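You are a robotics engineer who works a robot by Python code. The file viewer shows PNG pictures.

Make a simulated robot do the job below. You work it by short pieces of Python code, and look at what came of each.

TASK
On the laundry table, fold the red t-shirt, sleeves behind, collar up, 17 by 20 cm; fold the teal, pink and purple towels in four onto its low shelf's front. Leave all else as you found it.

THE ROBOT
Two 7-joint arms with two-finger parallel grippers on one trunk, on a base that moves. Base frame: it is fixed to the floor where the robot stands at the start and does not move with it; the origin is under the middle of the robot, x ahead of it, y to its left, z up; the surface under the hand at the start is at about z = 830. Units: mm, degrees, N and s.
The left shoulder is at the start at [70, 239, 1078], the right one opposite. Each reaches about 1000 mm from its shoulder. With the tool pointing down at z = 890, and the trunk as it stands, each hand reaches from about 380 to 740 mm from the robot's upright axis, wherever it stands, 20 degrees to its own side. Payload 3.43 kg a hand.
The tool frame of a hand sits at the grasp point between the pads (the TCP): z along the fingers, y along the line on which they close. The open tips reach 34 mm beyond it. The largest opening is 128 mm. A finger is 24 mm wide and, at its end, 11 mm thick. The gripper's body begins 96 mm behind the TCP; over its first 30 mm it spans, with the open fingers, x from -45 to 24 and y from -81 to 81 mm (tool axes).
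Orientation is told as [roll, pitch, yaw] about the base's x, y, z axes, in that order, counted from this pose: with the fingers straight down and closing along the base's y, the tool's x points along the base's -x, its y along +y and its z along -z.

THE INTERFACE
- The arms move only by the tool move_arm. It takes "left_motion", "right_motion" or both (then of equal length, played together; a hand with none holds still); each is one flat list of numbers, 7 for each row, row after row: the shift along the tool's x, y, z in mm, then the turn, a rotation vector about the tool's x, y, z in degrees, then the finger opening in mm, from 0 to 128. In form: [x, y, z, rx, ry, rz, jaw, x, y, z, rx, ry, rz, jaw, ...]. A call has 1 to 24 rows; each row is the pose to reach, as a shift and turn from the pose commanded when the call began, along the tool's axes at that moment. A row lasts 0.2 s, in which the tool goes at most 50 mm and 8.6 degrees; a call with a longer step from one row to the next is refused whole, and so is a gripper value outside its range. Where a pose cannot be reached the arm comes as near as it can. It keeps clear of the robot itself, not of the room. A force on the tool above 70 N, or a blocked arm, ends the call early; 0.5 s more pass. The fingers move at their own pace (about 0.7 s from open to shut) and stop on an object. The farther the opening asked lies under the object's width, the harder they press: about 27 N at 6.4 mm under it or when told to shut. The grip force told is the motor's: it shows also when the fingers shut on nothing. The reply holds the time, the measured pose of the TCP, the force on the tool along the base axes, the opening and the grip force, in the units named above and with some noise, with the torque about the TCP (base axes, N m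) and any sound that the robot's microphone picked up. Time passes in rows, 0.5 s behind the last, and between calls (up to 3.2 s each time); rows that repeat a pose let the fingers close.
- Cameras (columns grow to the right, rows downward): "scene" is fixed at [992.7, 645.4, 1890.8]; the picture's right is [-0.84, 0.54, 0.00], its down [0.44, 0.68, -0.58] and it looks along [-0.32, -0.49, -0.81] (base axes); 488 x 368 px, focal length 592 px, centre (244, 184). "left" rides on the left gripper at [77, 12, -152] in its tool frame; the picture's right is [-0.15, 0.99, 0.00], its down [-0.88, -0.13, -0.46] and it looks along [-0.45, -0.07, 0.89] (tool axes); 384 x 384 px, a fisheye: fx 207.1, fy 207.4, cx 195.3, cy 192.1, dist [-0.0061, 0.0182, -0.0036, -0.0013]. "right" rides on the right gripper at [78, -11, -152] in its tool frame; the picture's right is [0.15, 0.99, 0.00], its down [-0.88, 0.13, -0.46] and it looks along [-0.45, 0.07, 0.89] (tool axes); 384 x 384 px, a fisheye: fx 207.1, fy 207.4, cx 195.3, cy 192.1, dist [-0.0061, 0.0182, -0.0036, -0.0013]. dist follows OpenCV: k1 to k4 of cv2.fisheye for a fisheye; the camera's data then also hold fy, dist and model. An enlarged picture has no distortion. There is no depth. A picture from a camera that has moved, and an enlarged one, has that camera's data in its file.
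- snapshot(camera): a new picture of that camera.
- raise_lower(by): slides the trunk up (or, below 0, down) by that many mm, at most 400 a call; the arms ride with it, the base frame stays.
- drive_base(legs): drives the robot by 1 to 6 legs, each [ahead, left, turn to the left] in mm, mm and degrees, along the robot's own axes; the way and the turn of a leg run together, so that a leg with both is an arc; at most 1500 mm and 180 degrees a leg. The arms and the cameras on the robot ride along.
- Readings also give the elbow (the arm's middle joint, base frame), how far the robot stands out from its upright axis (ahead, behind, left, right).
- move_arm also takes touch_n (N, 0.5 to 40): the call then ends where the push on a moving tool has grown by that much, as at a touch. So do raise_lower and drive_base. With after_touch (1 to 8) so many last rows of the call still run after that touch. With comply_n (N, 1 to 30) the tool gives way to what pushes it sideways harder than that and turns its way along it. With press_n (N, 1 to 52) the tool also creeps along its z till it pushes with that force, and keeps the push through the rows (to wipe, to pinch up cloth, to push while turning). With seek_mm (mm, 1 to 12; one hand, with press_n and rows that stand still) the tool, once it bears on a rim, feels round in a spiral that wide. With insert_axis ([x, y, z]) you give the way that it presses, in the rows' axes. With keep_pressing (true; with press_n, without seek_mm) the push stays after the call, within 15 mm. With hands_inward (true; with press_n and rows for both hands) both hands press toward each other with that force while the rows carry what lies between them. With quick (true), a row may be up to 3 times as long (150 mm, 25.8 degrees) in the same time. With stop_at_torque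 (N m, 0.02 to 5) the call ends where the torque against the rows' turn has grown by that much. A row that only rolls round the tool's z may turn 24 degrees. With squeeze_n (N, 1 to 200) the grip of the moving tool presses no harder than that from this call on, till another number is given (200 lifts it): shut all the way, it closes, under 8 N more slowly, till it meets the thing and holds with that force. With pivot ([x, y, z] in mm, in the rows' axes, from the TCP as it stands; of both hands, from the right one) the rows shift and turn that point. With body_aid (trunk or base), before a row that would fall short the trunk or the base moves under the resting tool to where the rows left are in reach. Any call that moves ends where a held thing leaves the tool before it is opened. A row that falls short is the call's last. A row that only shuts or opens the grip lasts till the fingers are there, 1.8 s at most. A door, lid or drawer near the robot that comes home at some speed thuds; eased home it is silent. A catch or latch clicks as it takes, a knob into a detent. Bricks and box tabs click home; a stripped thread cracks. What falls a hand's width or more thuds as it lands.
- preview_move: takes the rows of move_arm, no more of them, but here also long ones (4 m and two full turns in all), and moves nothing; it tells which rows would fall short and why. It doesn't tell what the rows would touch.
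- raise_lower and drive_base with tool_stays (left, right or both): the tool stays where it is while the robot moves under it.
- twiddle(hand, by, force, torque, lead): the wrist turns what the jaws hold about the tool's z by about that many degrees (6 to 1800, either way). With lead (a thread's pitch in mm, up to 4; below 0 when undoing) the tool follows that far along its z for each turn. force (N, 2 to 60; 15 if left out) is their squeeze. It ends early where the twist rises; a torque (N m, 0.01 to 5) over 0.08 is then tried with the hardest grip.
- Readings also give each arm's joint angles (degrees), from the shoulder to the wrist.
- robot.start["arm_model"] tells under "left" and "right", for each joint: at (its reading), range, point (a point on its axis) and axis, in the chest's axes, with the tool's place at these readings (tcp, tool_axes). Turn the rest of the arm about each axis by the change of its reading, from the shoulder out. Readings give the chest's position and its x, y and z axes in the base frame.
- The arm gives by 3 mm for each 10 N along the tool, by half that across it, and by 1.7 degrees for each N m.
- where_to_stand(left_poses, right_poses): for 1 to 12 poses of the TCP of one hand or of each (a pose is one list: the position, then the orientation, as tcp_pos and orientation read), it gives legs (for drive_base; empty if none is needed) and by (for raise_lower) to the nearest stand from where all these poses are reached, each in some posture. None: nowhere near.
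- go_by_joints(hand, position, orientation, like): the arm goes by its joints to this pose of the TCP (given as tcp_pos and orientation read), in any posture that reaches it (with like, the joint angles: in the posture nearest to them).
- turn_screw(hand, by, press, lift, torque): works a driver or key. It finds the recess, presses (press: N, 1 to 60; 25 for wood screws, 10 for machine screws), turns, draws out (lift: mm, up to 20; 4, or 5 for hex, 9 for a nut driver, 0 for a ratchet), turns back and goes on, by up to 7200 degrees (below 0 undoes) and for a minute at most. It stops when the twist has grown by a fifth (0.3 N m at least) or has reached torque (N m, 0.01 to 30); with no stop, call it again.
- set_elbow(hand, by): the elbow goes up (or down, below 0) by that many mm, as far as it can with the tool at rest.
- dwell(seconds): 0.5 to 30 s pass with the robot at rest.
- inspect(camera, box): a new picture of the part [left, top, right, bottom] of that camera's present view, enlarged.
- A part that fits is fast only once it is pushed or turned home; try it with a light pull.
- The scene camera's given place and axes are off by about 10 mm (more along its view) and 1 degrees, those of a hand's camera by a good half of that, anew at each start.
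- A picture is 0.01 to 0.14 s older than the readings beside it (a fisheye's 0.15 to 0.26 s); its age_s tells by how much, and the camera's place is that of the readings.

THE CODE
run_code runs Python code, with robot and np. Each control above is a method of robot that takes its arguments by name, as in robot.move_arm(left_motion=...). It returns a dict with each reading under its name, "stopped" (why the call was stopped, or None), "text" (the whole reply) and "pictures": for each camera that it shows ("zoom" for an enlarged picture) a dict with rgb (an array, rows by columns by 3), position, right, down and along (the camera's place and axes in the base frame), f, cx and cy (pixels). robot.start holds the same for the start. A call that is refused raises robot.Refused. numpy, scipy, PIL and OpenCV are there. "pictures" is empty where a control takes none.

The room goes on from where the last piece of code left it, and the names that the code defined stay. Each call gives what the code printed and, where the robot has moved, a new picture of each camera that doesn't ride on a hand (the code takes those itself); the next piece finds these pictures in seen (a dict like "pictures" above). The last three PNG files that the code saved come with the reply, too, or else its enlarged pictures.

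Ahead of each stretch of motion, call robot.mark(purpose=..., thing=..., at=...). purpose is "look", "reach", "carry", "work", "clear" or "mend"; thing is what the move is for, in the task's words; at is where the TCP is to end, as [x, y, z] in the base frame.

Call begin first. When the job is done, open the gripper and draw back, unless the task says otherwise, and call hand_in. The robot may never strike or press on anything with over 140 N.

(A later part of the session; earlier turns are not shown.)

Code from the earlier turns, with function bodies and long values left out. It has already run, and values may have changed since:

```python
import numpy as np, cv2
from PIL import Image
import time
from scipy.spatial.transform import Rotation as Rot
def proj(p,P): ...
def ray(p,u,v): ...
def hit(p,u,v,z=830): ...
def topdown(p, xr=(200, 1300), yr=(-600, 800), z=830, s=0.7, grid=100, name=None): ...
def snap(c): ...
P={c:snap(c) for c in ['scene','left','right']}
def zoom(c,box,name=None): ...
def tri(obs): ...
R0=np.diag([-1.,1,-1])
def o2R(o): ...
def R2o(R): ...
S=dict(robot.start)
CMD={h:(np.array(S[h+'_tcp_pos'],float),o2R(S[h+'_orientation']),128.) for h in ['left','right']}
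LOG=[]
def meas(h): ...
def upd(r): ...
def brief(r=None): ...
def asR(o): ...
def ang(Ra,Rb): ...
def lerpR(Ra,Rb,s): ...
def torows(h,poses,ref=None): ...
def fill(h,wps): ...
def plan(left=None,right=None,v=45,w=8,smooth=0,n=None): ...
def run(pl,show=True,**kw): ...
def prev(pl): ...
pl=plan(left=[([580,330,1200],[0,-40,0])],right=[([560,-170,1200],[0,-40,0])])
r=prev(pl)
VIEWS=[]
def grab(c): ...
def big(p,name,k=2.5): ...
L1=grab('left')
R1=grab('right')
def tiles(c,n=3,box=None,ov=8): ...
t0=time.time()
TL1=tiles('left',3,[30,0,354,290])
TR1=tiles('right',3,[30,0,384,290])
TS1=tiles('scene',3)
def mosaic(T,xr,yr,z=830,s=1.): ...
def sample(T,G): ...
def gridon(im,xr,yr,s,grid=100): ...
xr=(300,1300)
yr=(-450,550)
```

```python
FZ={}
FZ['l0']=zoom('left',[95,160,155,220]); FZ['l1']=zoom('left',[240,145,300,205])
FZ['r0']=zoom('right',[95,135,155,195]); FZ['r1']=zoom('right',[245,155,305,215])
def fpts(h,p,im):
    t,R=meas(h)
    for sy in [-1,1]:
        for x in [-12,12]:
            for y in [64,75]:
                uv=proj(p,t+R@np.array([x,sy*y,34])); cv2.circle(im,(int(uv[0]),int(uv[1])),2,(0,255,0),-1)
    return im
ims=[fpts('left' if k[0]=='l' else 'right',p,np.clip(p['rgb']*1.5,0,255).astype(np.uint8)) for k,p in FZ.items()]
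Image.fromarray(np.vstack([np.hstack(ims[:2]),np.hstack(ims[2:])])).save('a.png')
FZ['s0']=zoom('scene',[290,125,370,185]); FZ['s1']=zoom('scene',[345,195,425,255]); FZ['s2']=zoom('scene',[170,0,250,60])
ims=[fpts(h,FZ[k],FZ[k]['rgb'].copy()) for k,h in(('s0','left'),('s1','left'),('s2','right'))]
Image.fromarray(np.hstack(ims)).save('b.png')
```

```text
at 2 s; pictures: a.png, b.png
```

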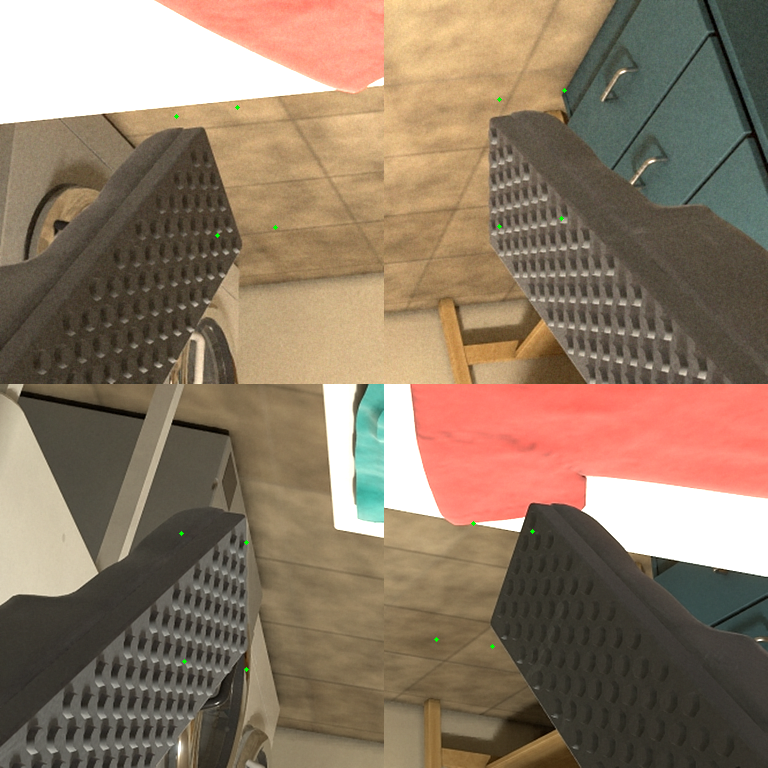

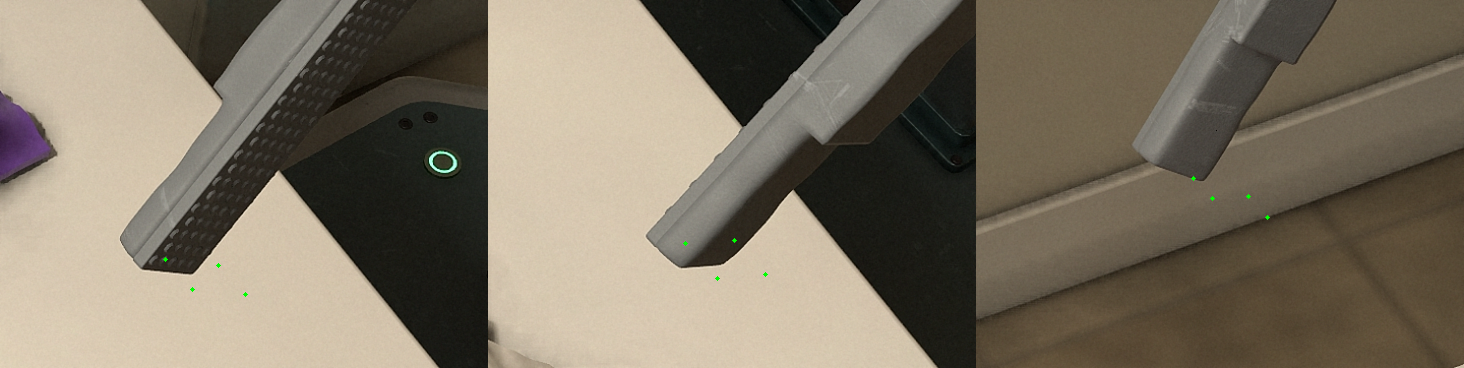

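```python
from scipy.optimize import least_squares
OBS=[]  # cam, tcp, campos, dir, name, sigma(rad)
def addm(T,d,sig=.003):
    for k,(c,r) in d.items():
        X=np.array([1300-r,550-c,830.]); p=T[0]; v=X-p['position']
        OBS.append((p['cam'],p.get('tcp'),p['position'],v/np.linalg.norm(v),k,sig))
def addp(p,cam,tcp,k,u,v,sig=.004): OBS.append((cam,tcp,p['position'],ray(p,u,v),k,sig))
addm(TL1,dict(FL=(114,112),FR=(923,178),hemF=(150,231),hemN=(153,543),cufL=(372,578),cufU=(457,629),pitN=(388,540),colN=(559,432),colF=(558,329),pitF=(381,227)))
addm(TR1,dict(FL=(85,132),FR=(891,191),hemF=(112,251),cufL=(350,589),cufU=(441,643),pitN=(365,555),colN=(536,449),colF=(532,348),pitF=(357,246)))
addm(TS1,dict(NL=(51,908),NR=(863,969),cufL=(376,565),cufU=(462,615),pitN=(391,527),colN=(563,418),colF=(561,316)),.0015)
addp(P['left'],'left',P['left']['tcp'],'NL',259,8.5); addp(P['left'],'left',P['left']['tcp'],'hemN',221.5,218.5); addp(P['left'],'left',P['left']['tcp'],'cufU',72,200.5,.008)
addp(P['right'],'right',P['right']['tcp'],'NR',147.5,35.5); addp(P['right'],'right',P['right']['tcp'],'hemN',357,248.5,.008)
for k,h,sy,pts in(('l0','left',-1,[(203,128),(242,245)]),('l1','left',1,[(106,118),(106,245)]),('r0','right',-1,[(247,132),(247,262)]),('r1','right',1,[(147,120),(107,240)])):
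    for sx,(u,v) in zip([1,-1],pts): addp(FZ[k],h,meas(h),('F',meas(h),sx,sy),u,v,.002)
for k,h,sx,sy,u,v in(('s0','left',-1,-1,143,269),('s0','left',1,-1,192,274),('s1','left',-1,1,158,237),('s2','right',-1,1,157,146)):
    addp(FZ[k],'scene',None,('F',meas(h),sx,sy),u,v,.002)
CAMS=['left','right','scene']
def solve_cal(zt=None,extra={}):
    names=sorted({o[4] for o in OBS if isinstance(o[4],str)})
    x0=[0]*18+[830,12,64,34]
    for n in names:
        o=[o for o in OBS if o[4]==n][0]; x0+=list((o[2]+o[3]*(830-o[2][2])/o[3][2])[:2])
    def res(x):
        r=[]
        for cam,tcp,pos,d,k,sig in OBS:
            c=x[6*CAMS.index(cam):][:6]; Rt=tcp[1] if tcp else np.eye(3)
            pos=pos+Rt@c[:3]; d=Rt@Rot.from_rotvec(np.radians(c[3:])).as_matrix()@Rt.T@d
            if isinstance(k,str):
                i=22+2*names.index(k); X=np.array([x[i],x[i+1],x[18]+(0 if k in('FL','FR','NL','NR') else 2)])
            else: X=k[1][0]+k[1][1]@np.array([k[2]*x[19],k[3]*x[20],x[21]])
            v=X-pos; r+=list((v/np.linalg.norm(v)-d)/sig)
        r+=list(x[0:3]/5)+list(x[3:6]/.8)+list(x[6:9]/5)+list(x[9:12]/.8)+list(x[12:15]/12)+list(x[15:18]/1)
        r+=[(x[18]-830)/8 if zt is None else (x[18]-zt)/.5,(x[19]-12)/1,(x[20]-64)/.7,(x[21]-34)/.7]
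        return np.array(r)
    s=least_squares(res,np.array(x0,float),loss='soft_l1'); x=s.x
    print('cost',s.cost,'n',len(OBS)); print(x[:18].reshape(3,6).round(2),x[18:22].round(1))
    print([(o[0][0],o[4] if isinstance(o[4],str) else 'F',round(float(np.linalg.norm(s.fun[3*i:3*i+3])),1)) for i,o in enumerate(OBS)])
    return {c:x[6*i:6*i+6] for i,c in enumerate(CAMS)},{n:x[22+2*i:24+2*i].round(1) for i,n in enumerate(names)},x[18]
CAL,PT,ZT=solve_cal(); print(PT)
def cor(p):
    q=dict(p); c=CAL[p['cam']]; Rt=p['tcp'][1] if p.get('tcp') else np.eye(3)
    M=Rt@Rot.from_rotvec(np.radians(c[3:])).as_matrix()@Rt.T
    q['position']=p['position']+Rt@c[:3]
    for k in('right','down','along'): q[k]=M@p[k]
    return q
```

```text
cost 10.778585909976737 n 43
[[  0.25   2.38   4.98  -0.33   0.14  -0.28]
 [ -8.26  -0.17   9.48   0.91  -0.08   0.37]
 [-10.1   -4.97 -15.43   0.38   0.26  -0.35]] [828.8  11.6  64.8  33.9]
[('l', 'FL', 0.2), ('l', 'FR', 0.2), ('l', 'hemF', 1.0), ('l', 'hemN', 0.4), ('l', 'cufL', 0.5), ('l', 'cufU', 0.3), ('l', 'pitN', 0.4), ('l', 'colN', 0.4), ('l', 'colF', 0.6), ('l', 'pitF', 0.6), ('r', 'FL', 0.2), ('r', 'FR', 0.2), ('r', 'hemF', 1.5), ('r', 'cufL', 1.6), ('r', 'cufU', 1.0), ('r', 'pitN', 0.5), ('r', 'colN', 0.6), ('r', 'colF', 0.5), ('r', 'pitF', 0.7), ('s', 'NL', 0.0), ('s', 'NR', 0.1), ('s', 'cufL', 0.3), ('s', 'cufU', 0.5), ('s', 'pitN', 0.1), ('s', 'colN', 0.2), ('s', 'colF', 0.4), ('l', 'NL', 0.0), ('l', 'hemN', 0.4), ('l', 'cufU', 0.4), ('r', 'NR', 0.0), ('r', 'hemN', 0.0), ('l', 'F', 0.0), ('l', 'F', 0.4), ('l', 'F', 0.3), ('l', 'F', 0.9), ('r', 'F', 0.4), ('r', 'F', 0.4), ('r', 'F', 0.1), ('r', 'F', 0.3), ('s', 'F', 0.1), ('s', 'F', 0.3), ('s', 'F', 0.4), ('s', 'F', 0.4)]
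{'FL': array([1182.2,  443.4]), 'FR': array([1121.3, -356. ]), 'NL': array([383.2, 506.3]), 'NR': array([ 321.1, -291.1]), 'colF': array([965.3,   4.4]), 'colN': array([865. ,   2.4]), 'cufL': array([722.2, 185.4]), 'cufU': array([672. , 100.5]), 'hemF': array([1059.4,  408.7]), 'hemN': array([755.1, 402.1]), 'pitF': array([1067.2,  177.9]), 'pitN': array([758.8, 170.6])}
at 2 s; pictures: none, as the robot has not moved
```

```python
def fmap(T,xr,yr,z,s,grid=200):
    im=gridon(mosaic([cor(p) for p in T],xr,yr,z,s),xr,yr,s,grid)
    return im
xr=(-1000,2600); yr=(-1500,2200)
a=fmap([VIEWS[0]],xr,yr,0,.2); b=fmap([P['right']],xr,yr,0,.2); c=fmap([P['left']],xr,yr,0,.2); d=fmap([L1],xr,yr,0,.2)
Image.fromarray(np.vstack([np.hstack([a,b]),np.hstack([c,d])])).save('a.png')
Image.fromarray(np.hstack([np.clip(cv2.resize(P['right']['rgb'][:130,190:],None,fx=4,fy=4,interpolation=cv2.INTER_CUBIC)*1.6,0,255).astype(np.uint8),np.clip(cv2.resize(P['left']['rgb'][:130,100:],None,fx=4,fy=4,interpolation=cv2.INTER_CUBIC)*1.6,0,255).astype(np.uint8)])).save('b.png')
z1=zoom('scene',[368,100,488,260]); z2=zoom('scene',[380,280,488,368])
g=lambda im,k=.55:(255*(im/255.)**k).astype(np.uint8)
print(z1['rgb'].shape,z2['rgb'].shape)
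def hs(ims):
    H=max(i.shape[0] for i in ims); return np.hstack([np.pad(i,((0,H-i.shape[0]),(0,0),(0,0))) for i in ims])
z3=zoom('left',[290,0,384,130]); z4=zoom('left',[290,120,384,290])
Image.fromarray(hs([g(z1['rgb']),g(z2['rgb']),z3['rgb'],z4['rgb']])).save('c.png')
```

```text
(368, 488, 3) (368, 488, 3)
at 2 s; pictures: a.png, b.png, c.png
```

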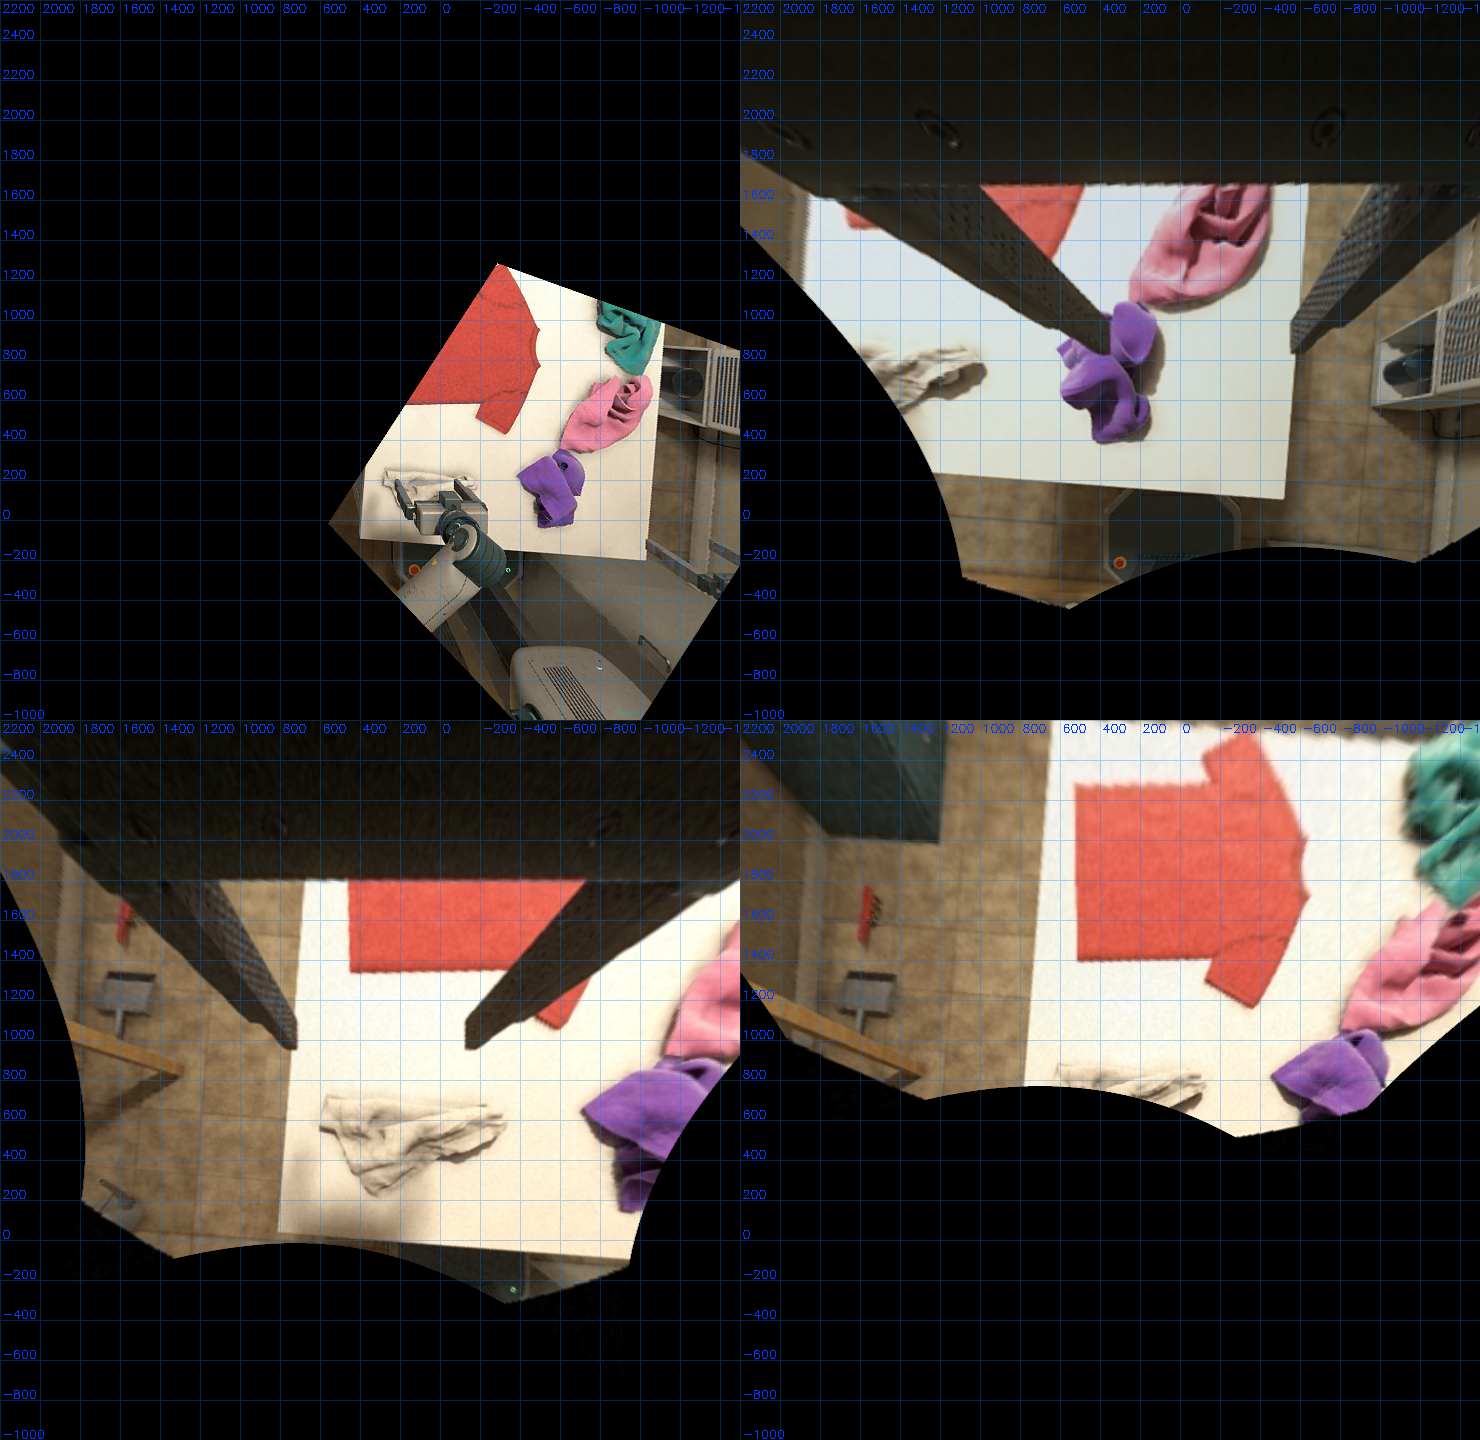

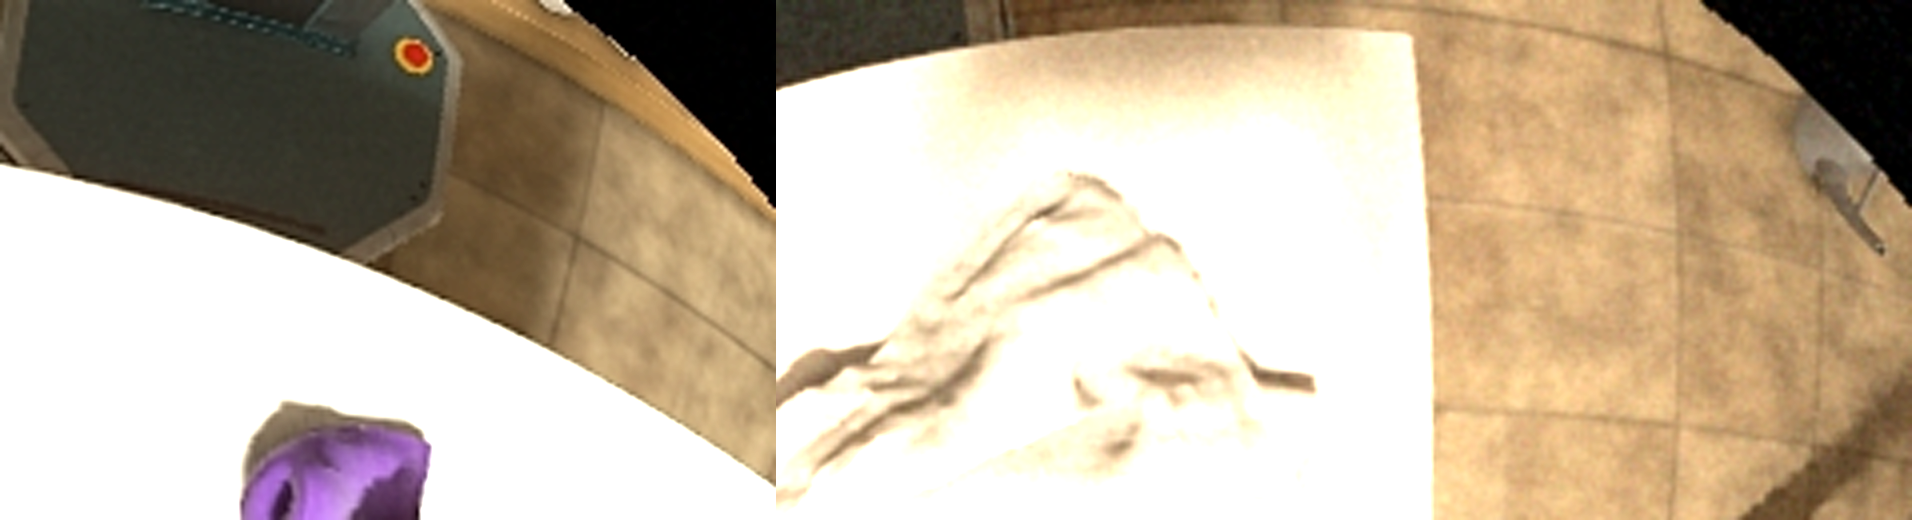

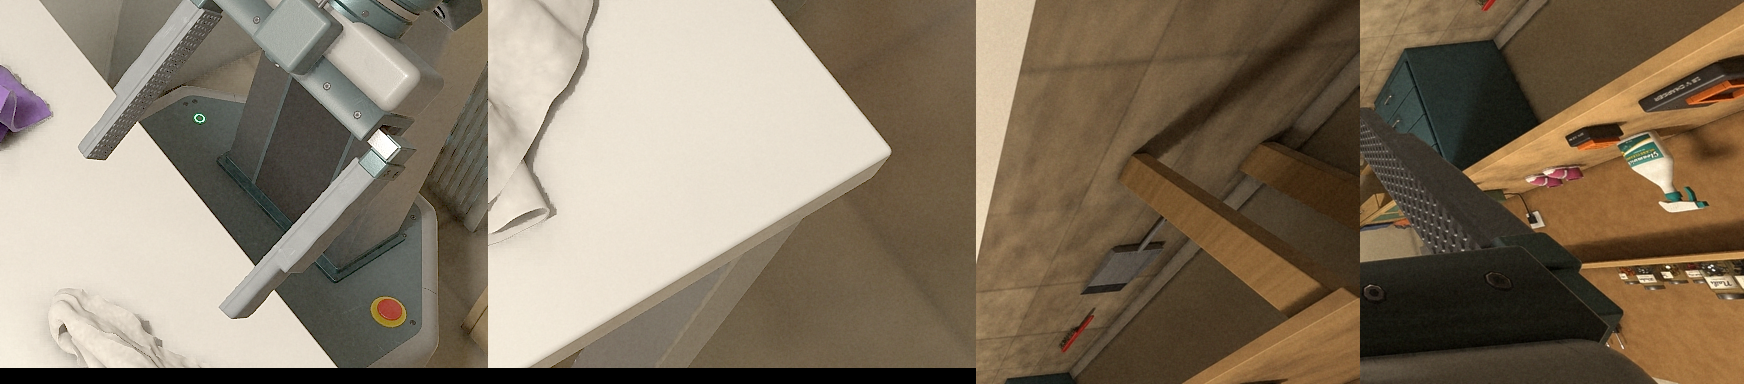

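```python
cR0=cor(P['right']); cL0=cor(P['left']); cS=cor(P['scene'])
E=tri([(cS,445,236),(cR0,190+414/4,55/4)]); print('estop',E)
zb=E[0][2]-15
print('base outline',[hit(cR0,190+u/4,v/4,zb).round() [:2].tolist() for u,v in[(460,80),(440,215),(370,262),(0,115),(40,170),(412,0)]])
print('wood',[hit(cR0,190+u/4,v/4,0).round()[:2].tolist() for u,v in[(450,28),(530,72),(605,112),(700,180),(770,240)]])
print('wood scene',hit(cor(dict(z1,cam='scene')),463,328,0),hit(cor(dict(z1,cam='scene')),487,365,0))
print('bench leg',hit(cor(dict(z3,cam='left',tcp=meas('left'))),145,182,0))
print('bench top',[hit(cor(L1),u/2.5,v/2.5,900).round() for u,v in[(800,497),(880,425),(958,365)]])
AM=robot.start['arm_model']
def fk(h,q):
    m=AM[h]; R=np.eye(3); t=np.zeros(3); pts=[]; axs=[]
    for i in range(7):
        a=np.array(m['axis'][i]); a=a/np.linalg.norm(a); p=np.array(m['point'][i])
        pts.append(R@p+t); axs.append(R@a)
        Ri=Rot.from_rotvec(a*np.radians(q[i]-m['at'][i])).as_matrix()
        t=R@(p-Ri@p)+t; R=R@Ri
    return R@np.array(m['tcp'])+t,R@np.array(m['tool_axes']).T,np.array(pts),np.array(axs)
def chest(base=None,z=None):
    if base is None:
        return np.array(S['chest position'])+[0,0,0 if z is None else z-S['chest position'][2]],np.array(S['chest axes']).T
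    return np.array([base[0],base[1],z or S['chest position'][2]]),Rot.from_euler('z',base[2],degrees=True).as_matrix()
def ik(h,p,R,q0,ch=None,marg=4,it=80):
    cp,cR=ch or chest(); p=cR.T@(np.asarray(p,float)-cp); R=cR.T@asR(R)
    rg=np.array(AM[h]['range']); lo=rg[:,0]+marg; hi=rg[:,1]-marg; q=np.clip(np.array(q0,float),lo,hi)
    for k in range(it):
        t,Rq,pts,axs=fk(h,q); e=np.r_[p-t,300*Rot.from_matrix(R@Rq.T).as_rotvec()]
        if np.linalg.norm(e)<.3: break
        J=np.vstack([np.cross(axs,t-pts).T,300*axs.T])
        free=np.ones(7,bool)
        for _ in range(3):
            Jf=J*free; dq=np.degrees(Jf.T@np.linalg.solve(Jf@Jf.T+400*np.eye(6),e))
            b=((q<=lo+1e-6)&(dq<0))|((q>=hi-1e-6)&(dq>0))
            if not b.any(): break
            free&=~b
        q=np.clip(q+dq*min(1,12/max(abs(dq).max(),1e-9)),lo,hi)
    return q,np.linalg.norm(e),cR@pts[3]+cp
for h in['left','right']:
    t,R,_,_=fk(h,S[h+'_joint angles']); cp,cR=chest(); print(h,(cR@t+cp).round(1),R2o(cR@R).round(1))
for z in[1078,1000,900,1150]:
    for pit in[0,-15,-30,-45]:
        q=S['left_joint angles']; far=None
        for x in range(500,1100,10):
            q,e,el=ik('left',[x,150,862],[0,pit,0],q,chest([0,0,0],z))
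            if e<1: far=x
        print(z,pit,far,end=' | ')
    print()
```

```text
estop (array([-82.92362129, 199.47692169, 252.86465053]), [0.1, 0.1])
base outline [[-80.0, 270.0], [114.0, 268.0], [204.0, 187.0], [117.0, -265.0], [180.0, -211.0], [-172.0, 195.0]]
wood [[-290.0, 354.0], [-273.0, 502.0], [-268.0, 655.0], [-243.0, 881.0], [-217.0, 1083.0]]
wood scene [-327.90829509  214.96759023    0.        ] [-310.55981976  282.34683762    0.        ]
bench leg [ 884.98562715 1300.52257833    0.        ]
bench top [array([1670., 1102.,  900.]), array([1255., 1107.,  900.]), array([1033., 1165.,  900.])]
left [ 573.8  329.  1203.7] [  0.1 -40.2  -0.2]
right [ 553.9 -171.4 1202.5] [ -0.2 -40.2   0.2]
1078 0 820 | 1078 -15 890 | 1078 -30 940 | 1078 -45 990 | 
1000 0 820 | 1000 -15 880 | 1000 -30 940 | 1000 -45 990 | 
900 0 800 | 900 -15 860 | 900 -30 920 | 900 -45 980 | 
1150 0 820 | 1150 -15 880 | 1150 -30 940 | 1150 -45 980 |
at 2 s; pictures: none, as the robot has not moved
```

```python
pl=plan(left=[([520,780,960],[0,-25,-120])])
r=prev(pl)
if 'every row is in reach' in r:
    robot.mark(purpose='look',thing="laundry table's low shelf",at=[520,780,960])
    run(pl)
    L2=grab('left'); 
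    Image.fromarray(g(cv2.resize(L2['rgb'],None,fx=2.7,fy=2.7,interpolation=cv2.INTER_CUBIC),.7)[::-1,::-1]).save('l.png')
```

```text
left hand would fall short: row 15, 16 (row 15: joint 6 at its end (1 is at the shoulder); short by 29.0 mm and 7.0 degrees; no clear posture reaches the last pose from here; it does with the base 71.0 mm ahead and 71.0 to the left; it does with the tool turned by [26.0, -15.0, 0.0] degrees about the base axes; with body_aid the robot looks for a place from which the rows are in reach)
at 2 s; pictures: scene
```

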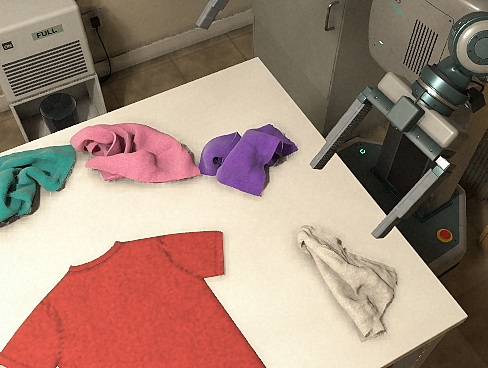

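```python
pl=plan(left=[([500,740,940],[0,-12,-120])])
r=prev(pl)
if 'every row is in reach' in r:
    robot.mark(purpose='look',thing="laundry table's low shelf",at=[500,740,940])
    run(pl)
    L2=grab('left'); 
    Image.fromarray(g(cv2.resize(L2['rgb'],None,fx=2.7,fy=2.7,interpolation=cv2.INTER_CUBIC),.7)[::-1,::-1]).save('l.png')
```

```text
every row is in reach
t 6.2 stopped: None
  left [498.1, 739.0, 941.1] [0.0, -12.2, -120.0] F [-0.1, -1.3, -0.2] w 128.0 g 0.0 q [108.2, 73.6, -99.7, 55.1, 98.0, -108.1, -137.0]
  right [558.5, -170.5, 1200.7] [-0.2, -40.1, 0.2] F [1.4, -0.6, 0.6] w 128.0 g 0.0 q [132.2, 40.7, -89.7, 118.3, -87.9, 90.7, -102.4]
["left joints allow a turn about the tool's z of: [30.0, -310.0]"]
at 6 s; pictures: scene, l.png
```

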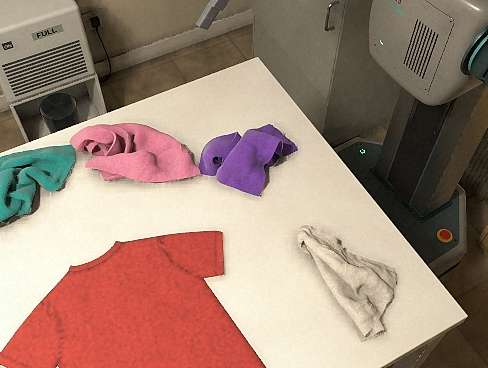

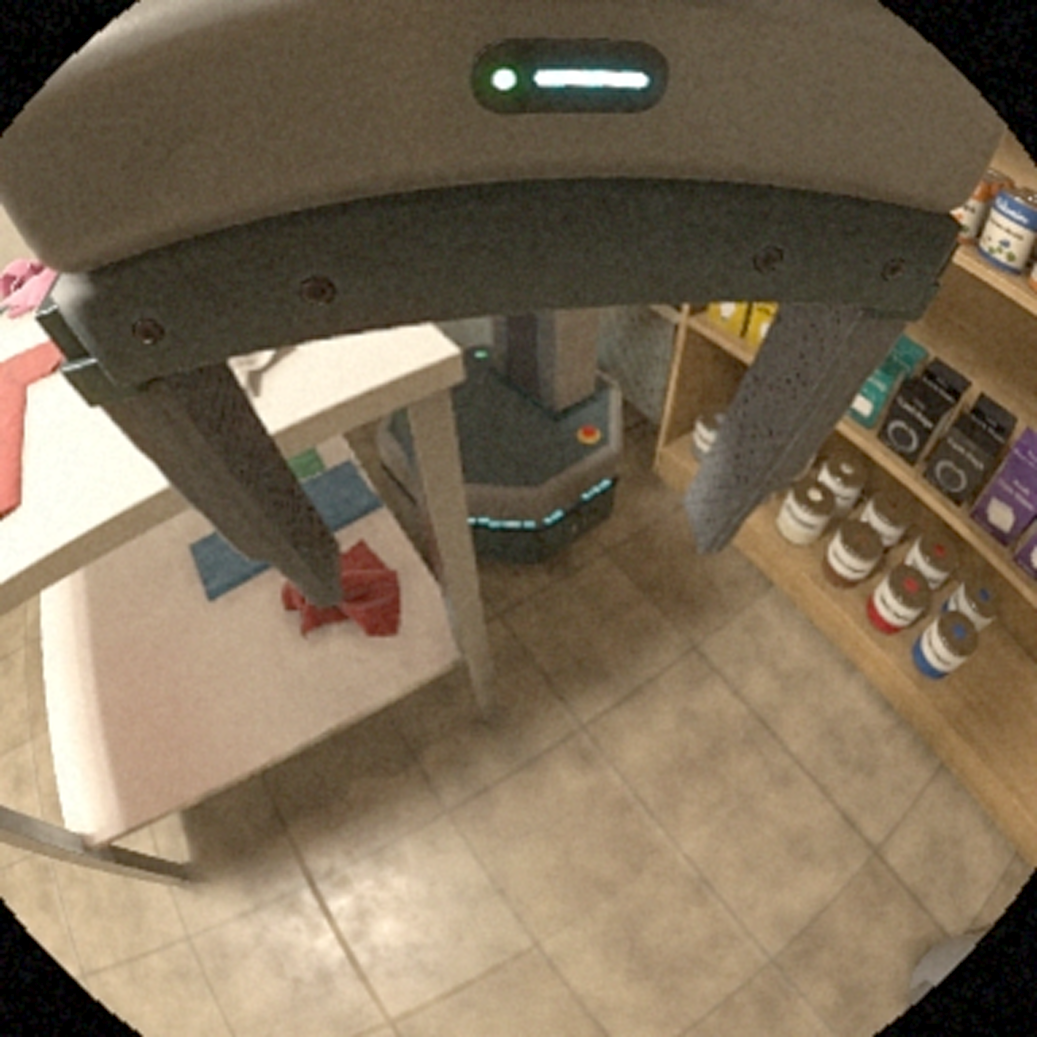

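```python
TL2=tiles('left',4,[0,0,384,290])
cL2=cor(L2)
def U(u,v,k=2.7): return 384-u/k,384-v/k
fNL=hit(cL2,*U(486,716),0); fFL=hit(cL2,*U(190,881),0); print('feet',fNL,fFL)
for z in[150,200,250,300,350]:
    print(z,hit(cL2,*U(462,658),z).round(),hit(cL2,*U(92,846),z).round(),hit(cL2,*U(342,436),z).round(),hit(cL2,*U(42,592),z).round())
print('top corner',hit(cL2,*U(461,350),829))
print('rack',[hit(cL2,*U(u,v),0).round() for u,v in[(654,467),(735,545),(900,725),(1030,862)]])
def persp(T,pos,along,up=(0,0,1),f=500,W=1100,H=900):
    a=np.array(along,float); a/=np.linalg.norm(a); r=np.cross(a,up); r/=np.linalg.norm(r); d=np.cross(a,r)
    u,v=np.meshgrid(np.arange(W)+.5-W/2,np.arange(H)+.5-H/2)
    G=pos+500*(a+u[...,None]/f*r+v[...,None]/f*d)
    return sample(T,G),dict(position=pos,right=r,down=d,along=a,f=f,cx=W/2,cy=H/2)
cT=[cor(p) for p in TL2]
im,V1=persp(cT,cL2['position'],np.array([650,100,250])-cL2['position'],f=900); Image.fromarray(g(im,.8)).save('a.png')
im,V2=persp(cT,cL2['position'],np.array([-100,350,250])-cL2['position'],f=700); Image.fromarray(g(im,.8)).save('b.png')
```

```text
feet [408.32299228 488.56230701   0.        ] [1118.63515657  445.46593694    0.        ]
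150 [398. 421. 150.] [1222.  343.  150.] [ 297. -262.  150.] [1209. -353.  150.]
200 [407. 443. 200.] [1186.  369.  200.] [ 312. -203.  200.] [1174. -289.  200.]
250 [416. 465. 250.] [1150.  396.  250.] [ 326. -144.  250.] [1139. -224.  250.]
300 [425. 487. 300.] [1114.  422.  300.] [341. -84. 300.] [1104. -160.  300.]
350 [434. 509. 350.] [1078.  448.  350.] [356. -25. 350.] [1069.  -96.  350.]
top corner [379.52147009 514.16680736 829.        ]
rack [array([-345.,  231.,    0.]), array([-312.,  541.,    0.]), array([-241., 1131.,    0.]), array([-228., 1640.,    0.])]
at 6 s; pictures: a.png, b.png
```

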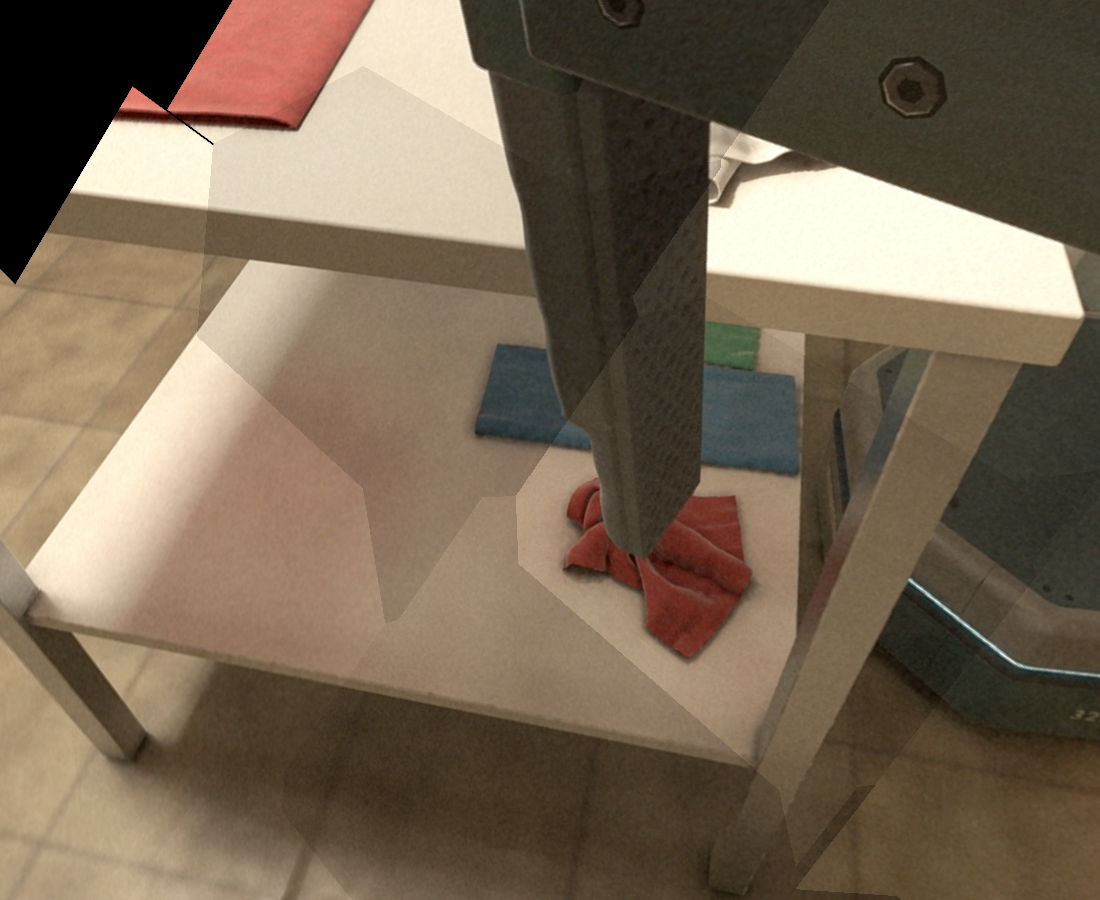

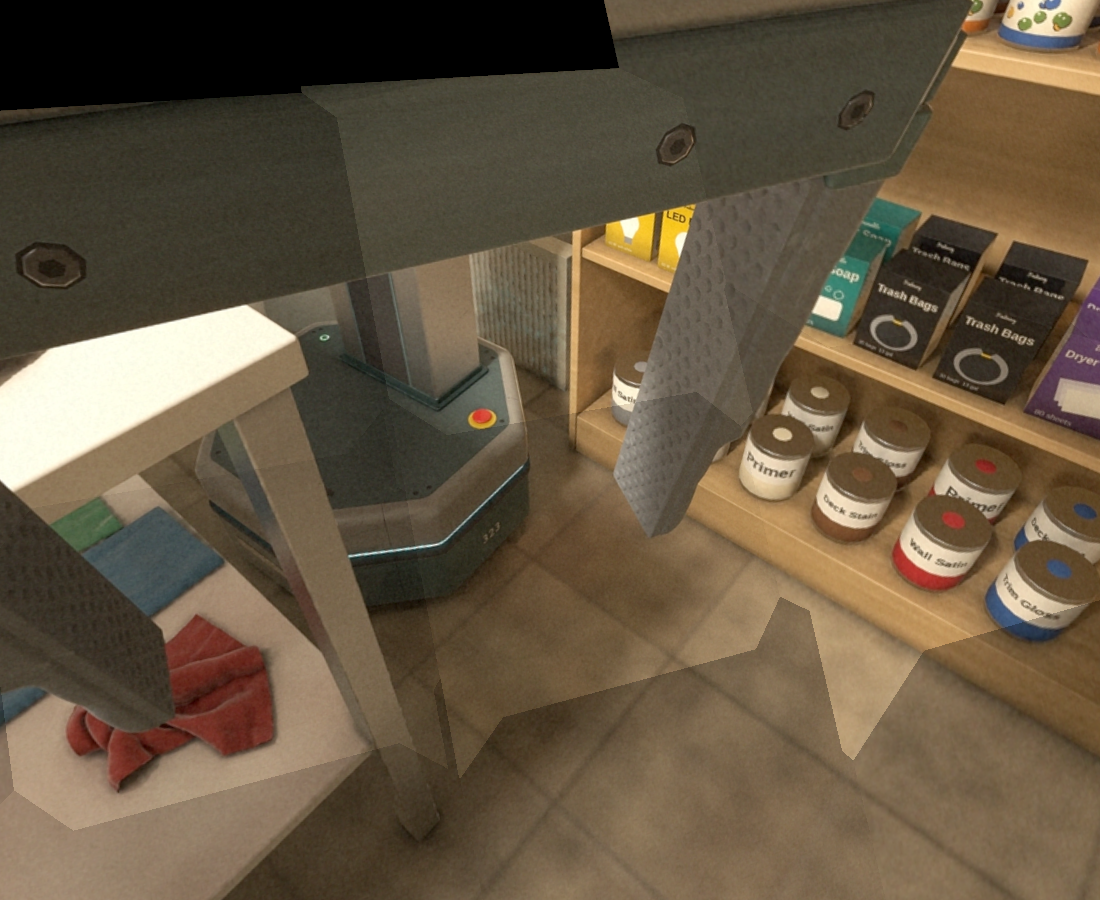

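```python
TC=np.mean([PT[k] for k in('FL','FR','NL','NR')],0); TA=np.arctan2(*(PT['FL']+PT['FR']-PT['NL']-PT['NR'])[::-1]); print(TC,np.degrees(TA))
RT=Rot.from_euler('z',TA).as_matrix()
def w2t(P): return (np.asarray(P,float)-np.r_[TC,0])@RT
def t2w(P): return np.asarray(P,float)@RT.T+np.r_[TC,0]
print('feet',[w2t(hit(V1,u,v,0)).round() for u,v in[(710,885),(748,894),(132,760),(148,737),(105,753)]])
print('top',[w2t(hit(V1,u,v,829)).round() for u,v in[(1083,312),(520,250),(72,192)]])
for z in[240,260,280,300,320]:
    print(z,'near',[w2t(hit(V1,u,v,z))[0].round() for u,v in[(805,335),(796,640)]],'far',[w2t(hit(V1,u,v,z))[0].round() for u,v in[(247,262),(30,568)]],'left',[w2t(hit(V1,u,v,z))[1].round() for u,v in[(752,757),(35,615)]])
xr=(250,1250); yr=(-400,600)
im=gridon(g(mosaic(cT,xr,yr,280,1.),.8),xr,yr,1.); Image.fromarray(im).save('a.png')
print('base',[hit(V2,u,v,235).round()[:2].tolist() for u,v in[(528,425),(432,512),(338,520),(198,470),(213,430),(512,352)]])
print('base low',[hit(V2,u,v,40).round()[:2].tolist() for u,v in[(528,530),(455,600),(370,605)]])
print('rack',[hit(V2,u,v,0).round()[:2].tolist() for u,v in[(572,450),(690,530),(920,660),(1098,755)]])
```

```text
[751.95  75.65] -4.569079635819681
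feet [array([-361.,  398.,    0.]), array([-403.,  399.,    0.]), array([340., 393.,   0.]), array([335., 362.,   0.]), array([376., 391.,   0.])]
top [array([-405.,  405.,  829.]), array([-169.,  409.,  829.]), array([ 51., 405., 829.])]
240 near [np.float64(-408.0), np.float64(-404.0)] far [np.float64(423.0), np.float64(427.0)] left [np.float64(351.0), np.float64(344.0)]
260 near [np.float64(-404.0), np.float64(-400.0)] far [np.float64(407.0), np.float64(410.0)] left [np.float64(360.0), np.float64(354.0)]
280 near [np.float64(-400.0), np.float64(-396.0)] far [np.float64(391.0), np.float64(394.0)] left [np.float64(370.0), np.float64(363.0)]
300 near [np.float64(-396.0), np.float64(-393.0)] far [np.float64(375.0), np.float64(378.0)] left [np.float64(379.0), np.float64(372.0)]
320 near [np.float64(-392.0), np.float64(-389.0)] far [np.float64(358.0), np.float64(362.0)] left [np.float64(388.0), np.float64(382.0)]
base [[-140.0, 274.0], [104.0, 272.0], [199.0, 166.0], [260.0, -100.0], [187.0, -162.0], [-289.0, 124.0]]
base low [[-75.0, 317.0], [119.0, 307.0], [210.0, 196.0]]
rack [[-331.0, 244.0], [-283.0, 552.0], [-259.0, 990.0], [-255.0, 1251.0]]
at 6 s; pictures: a.png
```

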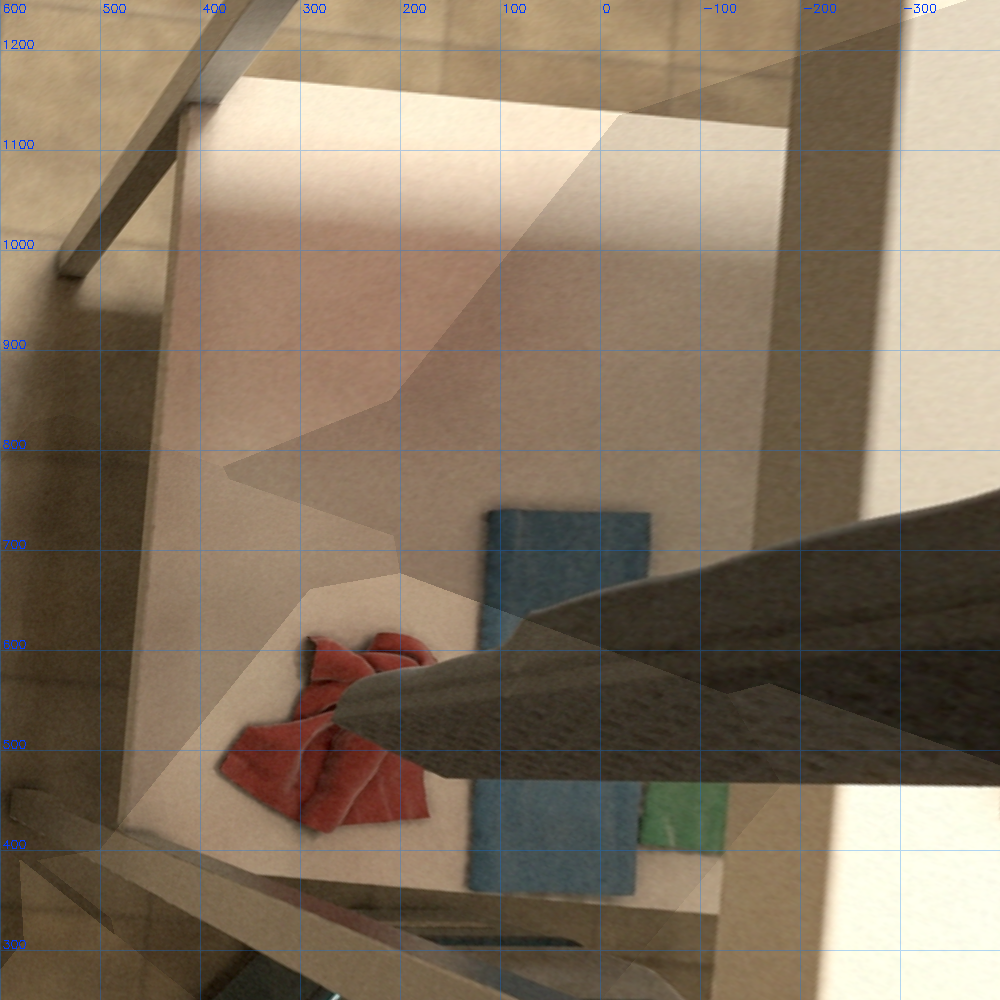

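```python
def Rz(a): return Rot.from_euler('z',a,degrees=True).as_matrix()
def Rax(ax,a): ax=np.array(ax,float); return Rot.from_rotvec(ax/np.linalg.norm(ax)*np.radians(a)).as_matrix()
def basep(): return np.array(S['robot x, y, heading'],float)
def r2w(p,b=None):
    b=basep() if b is None else b; return Rz(b[2])@np.asarray(p,float)+[b[0],b[1],0]
def w2r(p,b=None):
    b=basep() if b is None else b; return Rz(b[2]).T@(np.asarray(p,float)-[b[0],b[1],0])
def ori(yaw,pitch=0,roll=0): return Rz(yaw)@Rax([0,1,0],pitch)@Rax([1,0,0],roll)@R0
def tcp(tip,R): return np.asarray(tip,float)-34*R[:,2]
def prevw(**hw):
    r=robot.preview_move(**{h+'_motion':torows(h,ps) for h,ps in hw.items()}); return r['text']
def rp(p,R,j=30): # robot-frame tip pose -> world tcp pose
    Rw=Rz(basep()[2])@R; return (tcp(r2w(p),Rw),Rw,j)
D=775 # axis to collar
def foldrows(u0,v,sgn,tilt,zoff=0):
    uf=sgn*88; rad=abs(u0-uf); out=[]
    for s in[0,.25,.5,.75,1]:
        a=np.pi*s; out.append(rp([D-v,uf+sgn*rad*np.cos(a),832+zoff+.7*rad*np.sin(a)+10*s],ori(-sgn*90,tilt*s)))
    return out
for zoff in[0,-100]:
  for tilt in[45,60]:
    for hs_,hh in(('right','left'),('left','right')):
        A={hs_:[rp([D-135,-200,1000],ori(90))]+foldrows(-205,135,-1,tilt,zoff),hh:[rp([D-380,-140,1000],ori(90))]+foldrows(-145,380,-1,tilt,zoff)}
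        print(zoff,tilt,'sleeve',hs_,':',prevw(**A)[:330])
```

```text
0 45 sleeve right : right hand would fall short: row 1, 2, 3, 4, 5, 6 (row 1: joint 7 at its end (1 is at the shoulder); short by 71.0 mm and 36.0 degrees; another posture of the arm reaches the last pose; with body_aid the robot looks for a place from which the rows are in reach)
0 45 sleeve left : left hand would fall short: row 1, 2, 3, 4, 5, 6 (row 1: joint 6, 7 at its end (1 is at the shoulder); short by 155.0 mm and 25.0 degrees; another posture of the arm reaches the last pose; with body_aid the robot looks for a place from which the rows are in reach)
0 60 sleeve right : right hand would fall short: row 1, 2, 3, 4, 5, 6 (row 1: joint 7 at its end (1 is at the shoulder); short by 71.0 mm and 36.0 degrees; no clear posture reaches the last pose from here; it does with the base 71.0 mm ahead and 71.0 to the left; it does with the tool turned by [11.0, -5.0, 9.0] degrees about the base axes; with bo
0 60 sleeve left : left hand would fall short: row 1, 2, 3, 4, 5, 6 (row 1: joint 6, 7 at its end (1 is at the shoulder); short by 155.0 mm and 25.0 degrees; another posture of the arm reaches the last pose; with body_aid the robot looks for a place from which the rows are in reach)
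-100 45 sleeve right : right hand would fall short: row 1, 2, 3, 4, 5, 6 (row 1: joint 7 at its end (1 is at the shoulder); short by 71.0 mm and 36.0 degrees; another posture of the arm reaches the last pose; with body_aid the robot looks for a place from which the rows are in reach)
-100 45 sleeve left : left hand would fall short: row 1, 2, 3, 4, 5, 6 (row 1: joint 6, 7 at its end (1 is at the shoulder); short by 155.0 mm and 25.0 degrees; another posture of the arm reaches the last pose; with body_aid the robot looks for a place from which the rows are in reach)
-100 60 sleeve right : right hand would fall short: row 1, 2, 3, 4, 5, 6 (row 1: joint 7 at its end (1 is at the shoulder); short by 71.0 mm and 36.0 degrees; no clear posture reaches the last pose from here; it does with the base 71.0 mm ahead and 71.0 to the left; it does with the tool turned by [0.0, -15.0, 26.0] degrees about the base axes; with b
-100 60 sleeve left : left hand would fall short: row 1, 2, 3, 4, 5, 6 (row 1: joint 6, 7 at its end (1 is at the shoulder); short by 155.0 mm and 25.0 degrees; another posture of the arm reaches the last pose; with body_aid the robot looks for a place from which the rows are in reach)
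at 6 s; pictures: scene
```

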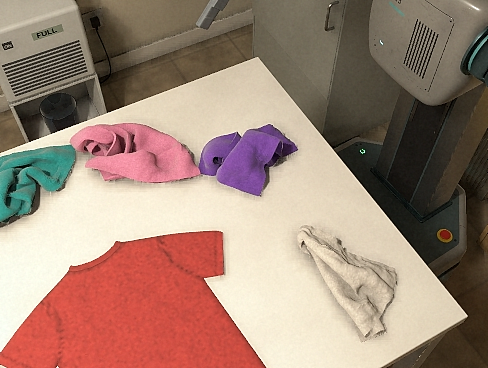

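```python
def foldrows(u0,v,sgn,tilt,zoff=0,D=775,uo=0):
    uf=sgn*88; rad=abs(u0-uf); out=[]
    for s in[0,.25,.5,.75,1]:
        a=np.pi*s; out.append(rp([D-v,uo+uf+sgn*rad*np.cos(a),832+zoff+.7*rad*np.sin(a)+10*s],ori(-90,sgn*tilt*s)))
    return out
for zoff in[0,-100,-180]:
  for tilt in[45]:
    for sgn in[-1,1]:
      for hs_,hh in(('right','left'),('left','right')):
        A={hs_:[rp([D-135,sgn*200,1000+zoff],ori(-90))]+foldrows(sgn*205,135,sgn,tilt,zoff),hh:[rp([D-380,sgn*140,1000+zoff],ori(-90))]+foldrows(sgn*145,380,sgn,tilt,zoff)}
        print(zoff,tilt,sgn,'sleeve',hs_,':',prevw(**A)[:200])
```

```text
0 45 -1 sleeve right : every row is in reach
0 45 -1 sleeve left : every row is in reach
0 45 1 sleeve right : every row is in reach
0 45 1 sleeve left : every row is in reach
-100 45 -1 sleeve right : every row is in reach
-100 45 -1 sleeve left : every row is in reach
-100 45 1 sleeve right : every row is in reach
-100 45 1 sleeve left : every row is in reach
-180 45 -1 sleeve right : right hand would fall short: row 6 (row 6: joint 2 at its end (1 is at the shoulder); short by 12.0 mm and 2.0 degrees; the last pose is in reach with the trunk moved by -100.0 mm; with body_aid the r
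-180 45 -1 sleeve left : every row is in reach
-180 45 1 sleeve right : every row is in reach
-180 45 1 sleeve left : left hand would fall short: row 6 (row 6: joint 2 at its end (1 is at the shoulder); short by 7.0 mm and 1.0 degrees; the last pose is in reach with the trunk moved by -50.0 mm; with body_aid the robo
at 6 s; pictures: scene
```

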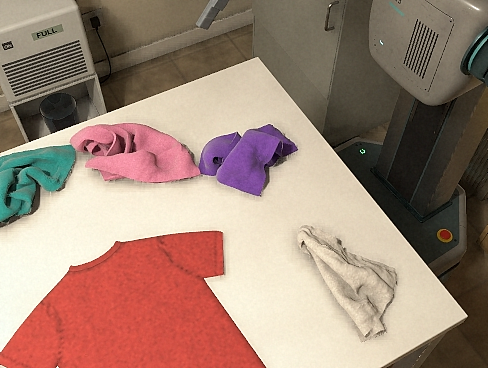

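```python
def resync():
    for h in CMD: 
        p,R=meas(h); CMD[h]=(p,R,CMD[h][2])
def leg_to(b0,b1):
    d=Rz(b0[2]).T@np.array([b1[0]-b0[0],b1[1]-b0[1],0]); th=np.radians(b1[2]-b0[2])
    if abs(th)<1e-6: return [float(d[0]),float(d[1]),0.]
    V=np.array([[np.sin(th),-(1-np.cos(th))],[1-np.cos(th),np.sin(th)]])/th
    a=np.linalg.solve(V,d[:2]); return [float(a[0]),float(a[1]),float(np.degrees(th))]
def tb(x,y,hd): 
    p=t2w([x,y,0]); return np.array([p[0],p[1],hd+np.degrees(TA)])
def drive(bs,**kw):
    b=basep(); legs=[]
    for x in bs: legs.append(leg_to(b,x)); b=x
    print('legs',np.round(legs,1).tolist())
    r=robot.drive_base(legs=legs,**kw); upd(r); resync(); brief(r)
    print('base',S['robot x, y, heading'],'want',np.round(b,1),'table frame',w2t([*basep()[:2],0]).round(),'out',S['stands out'])
    ex=[l for l in r['text'].split('\n') if not l.startswith(('t:','left_','right_','trunk travel','robot x','stands out','chest'))]
    if ex: print(ex)
    return r
pl=plan(left=[([480,450,1060],ori(-100),60),([420,40,1060],ori(-90),32)],right=[([600,-180,1130],ori(-45,-20),60),([630,-190,1060],ori(-90),32)])
r=prev(pl)
if 'every row is in reach' in r:
    robot.mark(purpose='reach',thing='red t-shirt',at=[715,140,1060])
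    run(pl)
    drive([tb(-730,20,0)])
```

```text
every row is in reach
t 11.1 stopped: None
  left [419.0, 39.4, 1060.9] [0.1, -0.1, -90.0] F [0.2, -0.3, 0.0] w 31.8 g 0.1 q [125.4, 23.2, -93.1, 118.5, 123.6, -84.6, 2.8]
  right [628.6, -190.9, 1060.3] [0.0, 0.1, -90.1] F [0.0, 0.1, 0.2] w 31.8 g 0.0 q [119.5, 32.6, -102.6, 88.3, -65.7, 94.5, -36.0]
["left joints allow a turn about the tool's z of: [190.0, -210.0]", "right joints allow a turn about the tool's z of: [230.0, -140.0]"]
legs [[19.2, 153.1, -5.0]]
t 13.0 stopped: None
  left [446.7, 155.6, 1061.3] [0.1, -0.2, -95.0] F [-0.3, 0.3, -0.6] w 31.8 g 0.0 q [125.4, 23.2, -93.1, 118.4, 123.6, -84.6, 2.8]
  right [635.2, -92.1, 1060.4] [0.0, 0.1, -95.2] F [-0.1, -0.3, 0.0] w 31.8 g 0.0 q [119.5, 32.6, -102.6, 88.2, -65.7, 94.5, -36.0]
base [27.8, 152.2, -4.8] want [ 25.9 153.7  -4.6] table frame [-728.   19.    0.] out [690.0, 300.0, 440.0, 520.0]
at 13 s; pictures: scene
```

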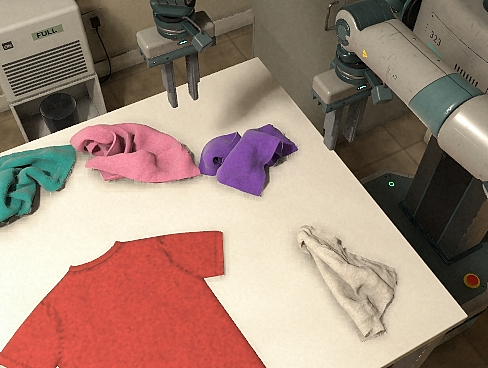

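```python
L3=grab('left'); R3=grab('right'); TR3=tiles('right',3,[0,0,384,290]); TL3=tiles('left',3,[0,0,384,290])
BS=np.array([899.5,778,-88.9])
drive([tb(-729,400,0),tb(-385,744,-88),BS])
L4=grab('left'); R4=grab('right')
Image.fromarray(np.hstack([cv2.resize(p['rgb'],None,fx=2,fy=2,interpolation=cv2.INTER_CUBIC) for p in(L3,R3)])).save('a.png')
Image.fromarray(np.hstack([cv2.resize(p['rgb'],None,fx=2,fy=2,interpolation=cv2.INTER_CUBIC) for p in(L4,R4)])).save('b.png')
```

```text
legs [[-1.8, 381.4, 0.2], [9.4, 537.7, -88.0], [63.9, 473.0, 3.7]]
t 21.7 stopped: None
  left [951.0, 364.6, 1061.5] [0.1, -0.1, -178.3] F [0.5, -0.3, -0.7] w 31.8 g 0.1 q [125.4, 23.2, -93.0, 118.4, 123.6, -84.6, 2.8]
  right [727.1, 148.0, 1060.2] [0.0, 0.2, -178.4] F [0.1, 0.2, 0.0] w 31.8 g 0.1 q [119.5, 32.6, -102.6, 88.2, -65.7, 94.5, -36.0]
base [899.9, 780.2, -88.3] want [899.5 778.  -88.9] table frame [ 91. 714.   0.] out [690.0, 300.0, 440.0, 520.0]
['cut short: leg 2']
at 22 s; pictures: scene, a.png, b.png
```

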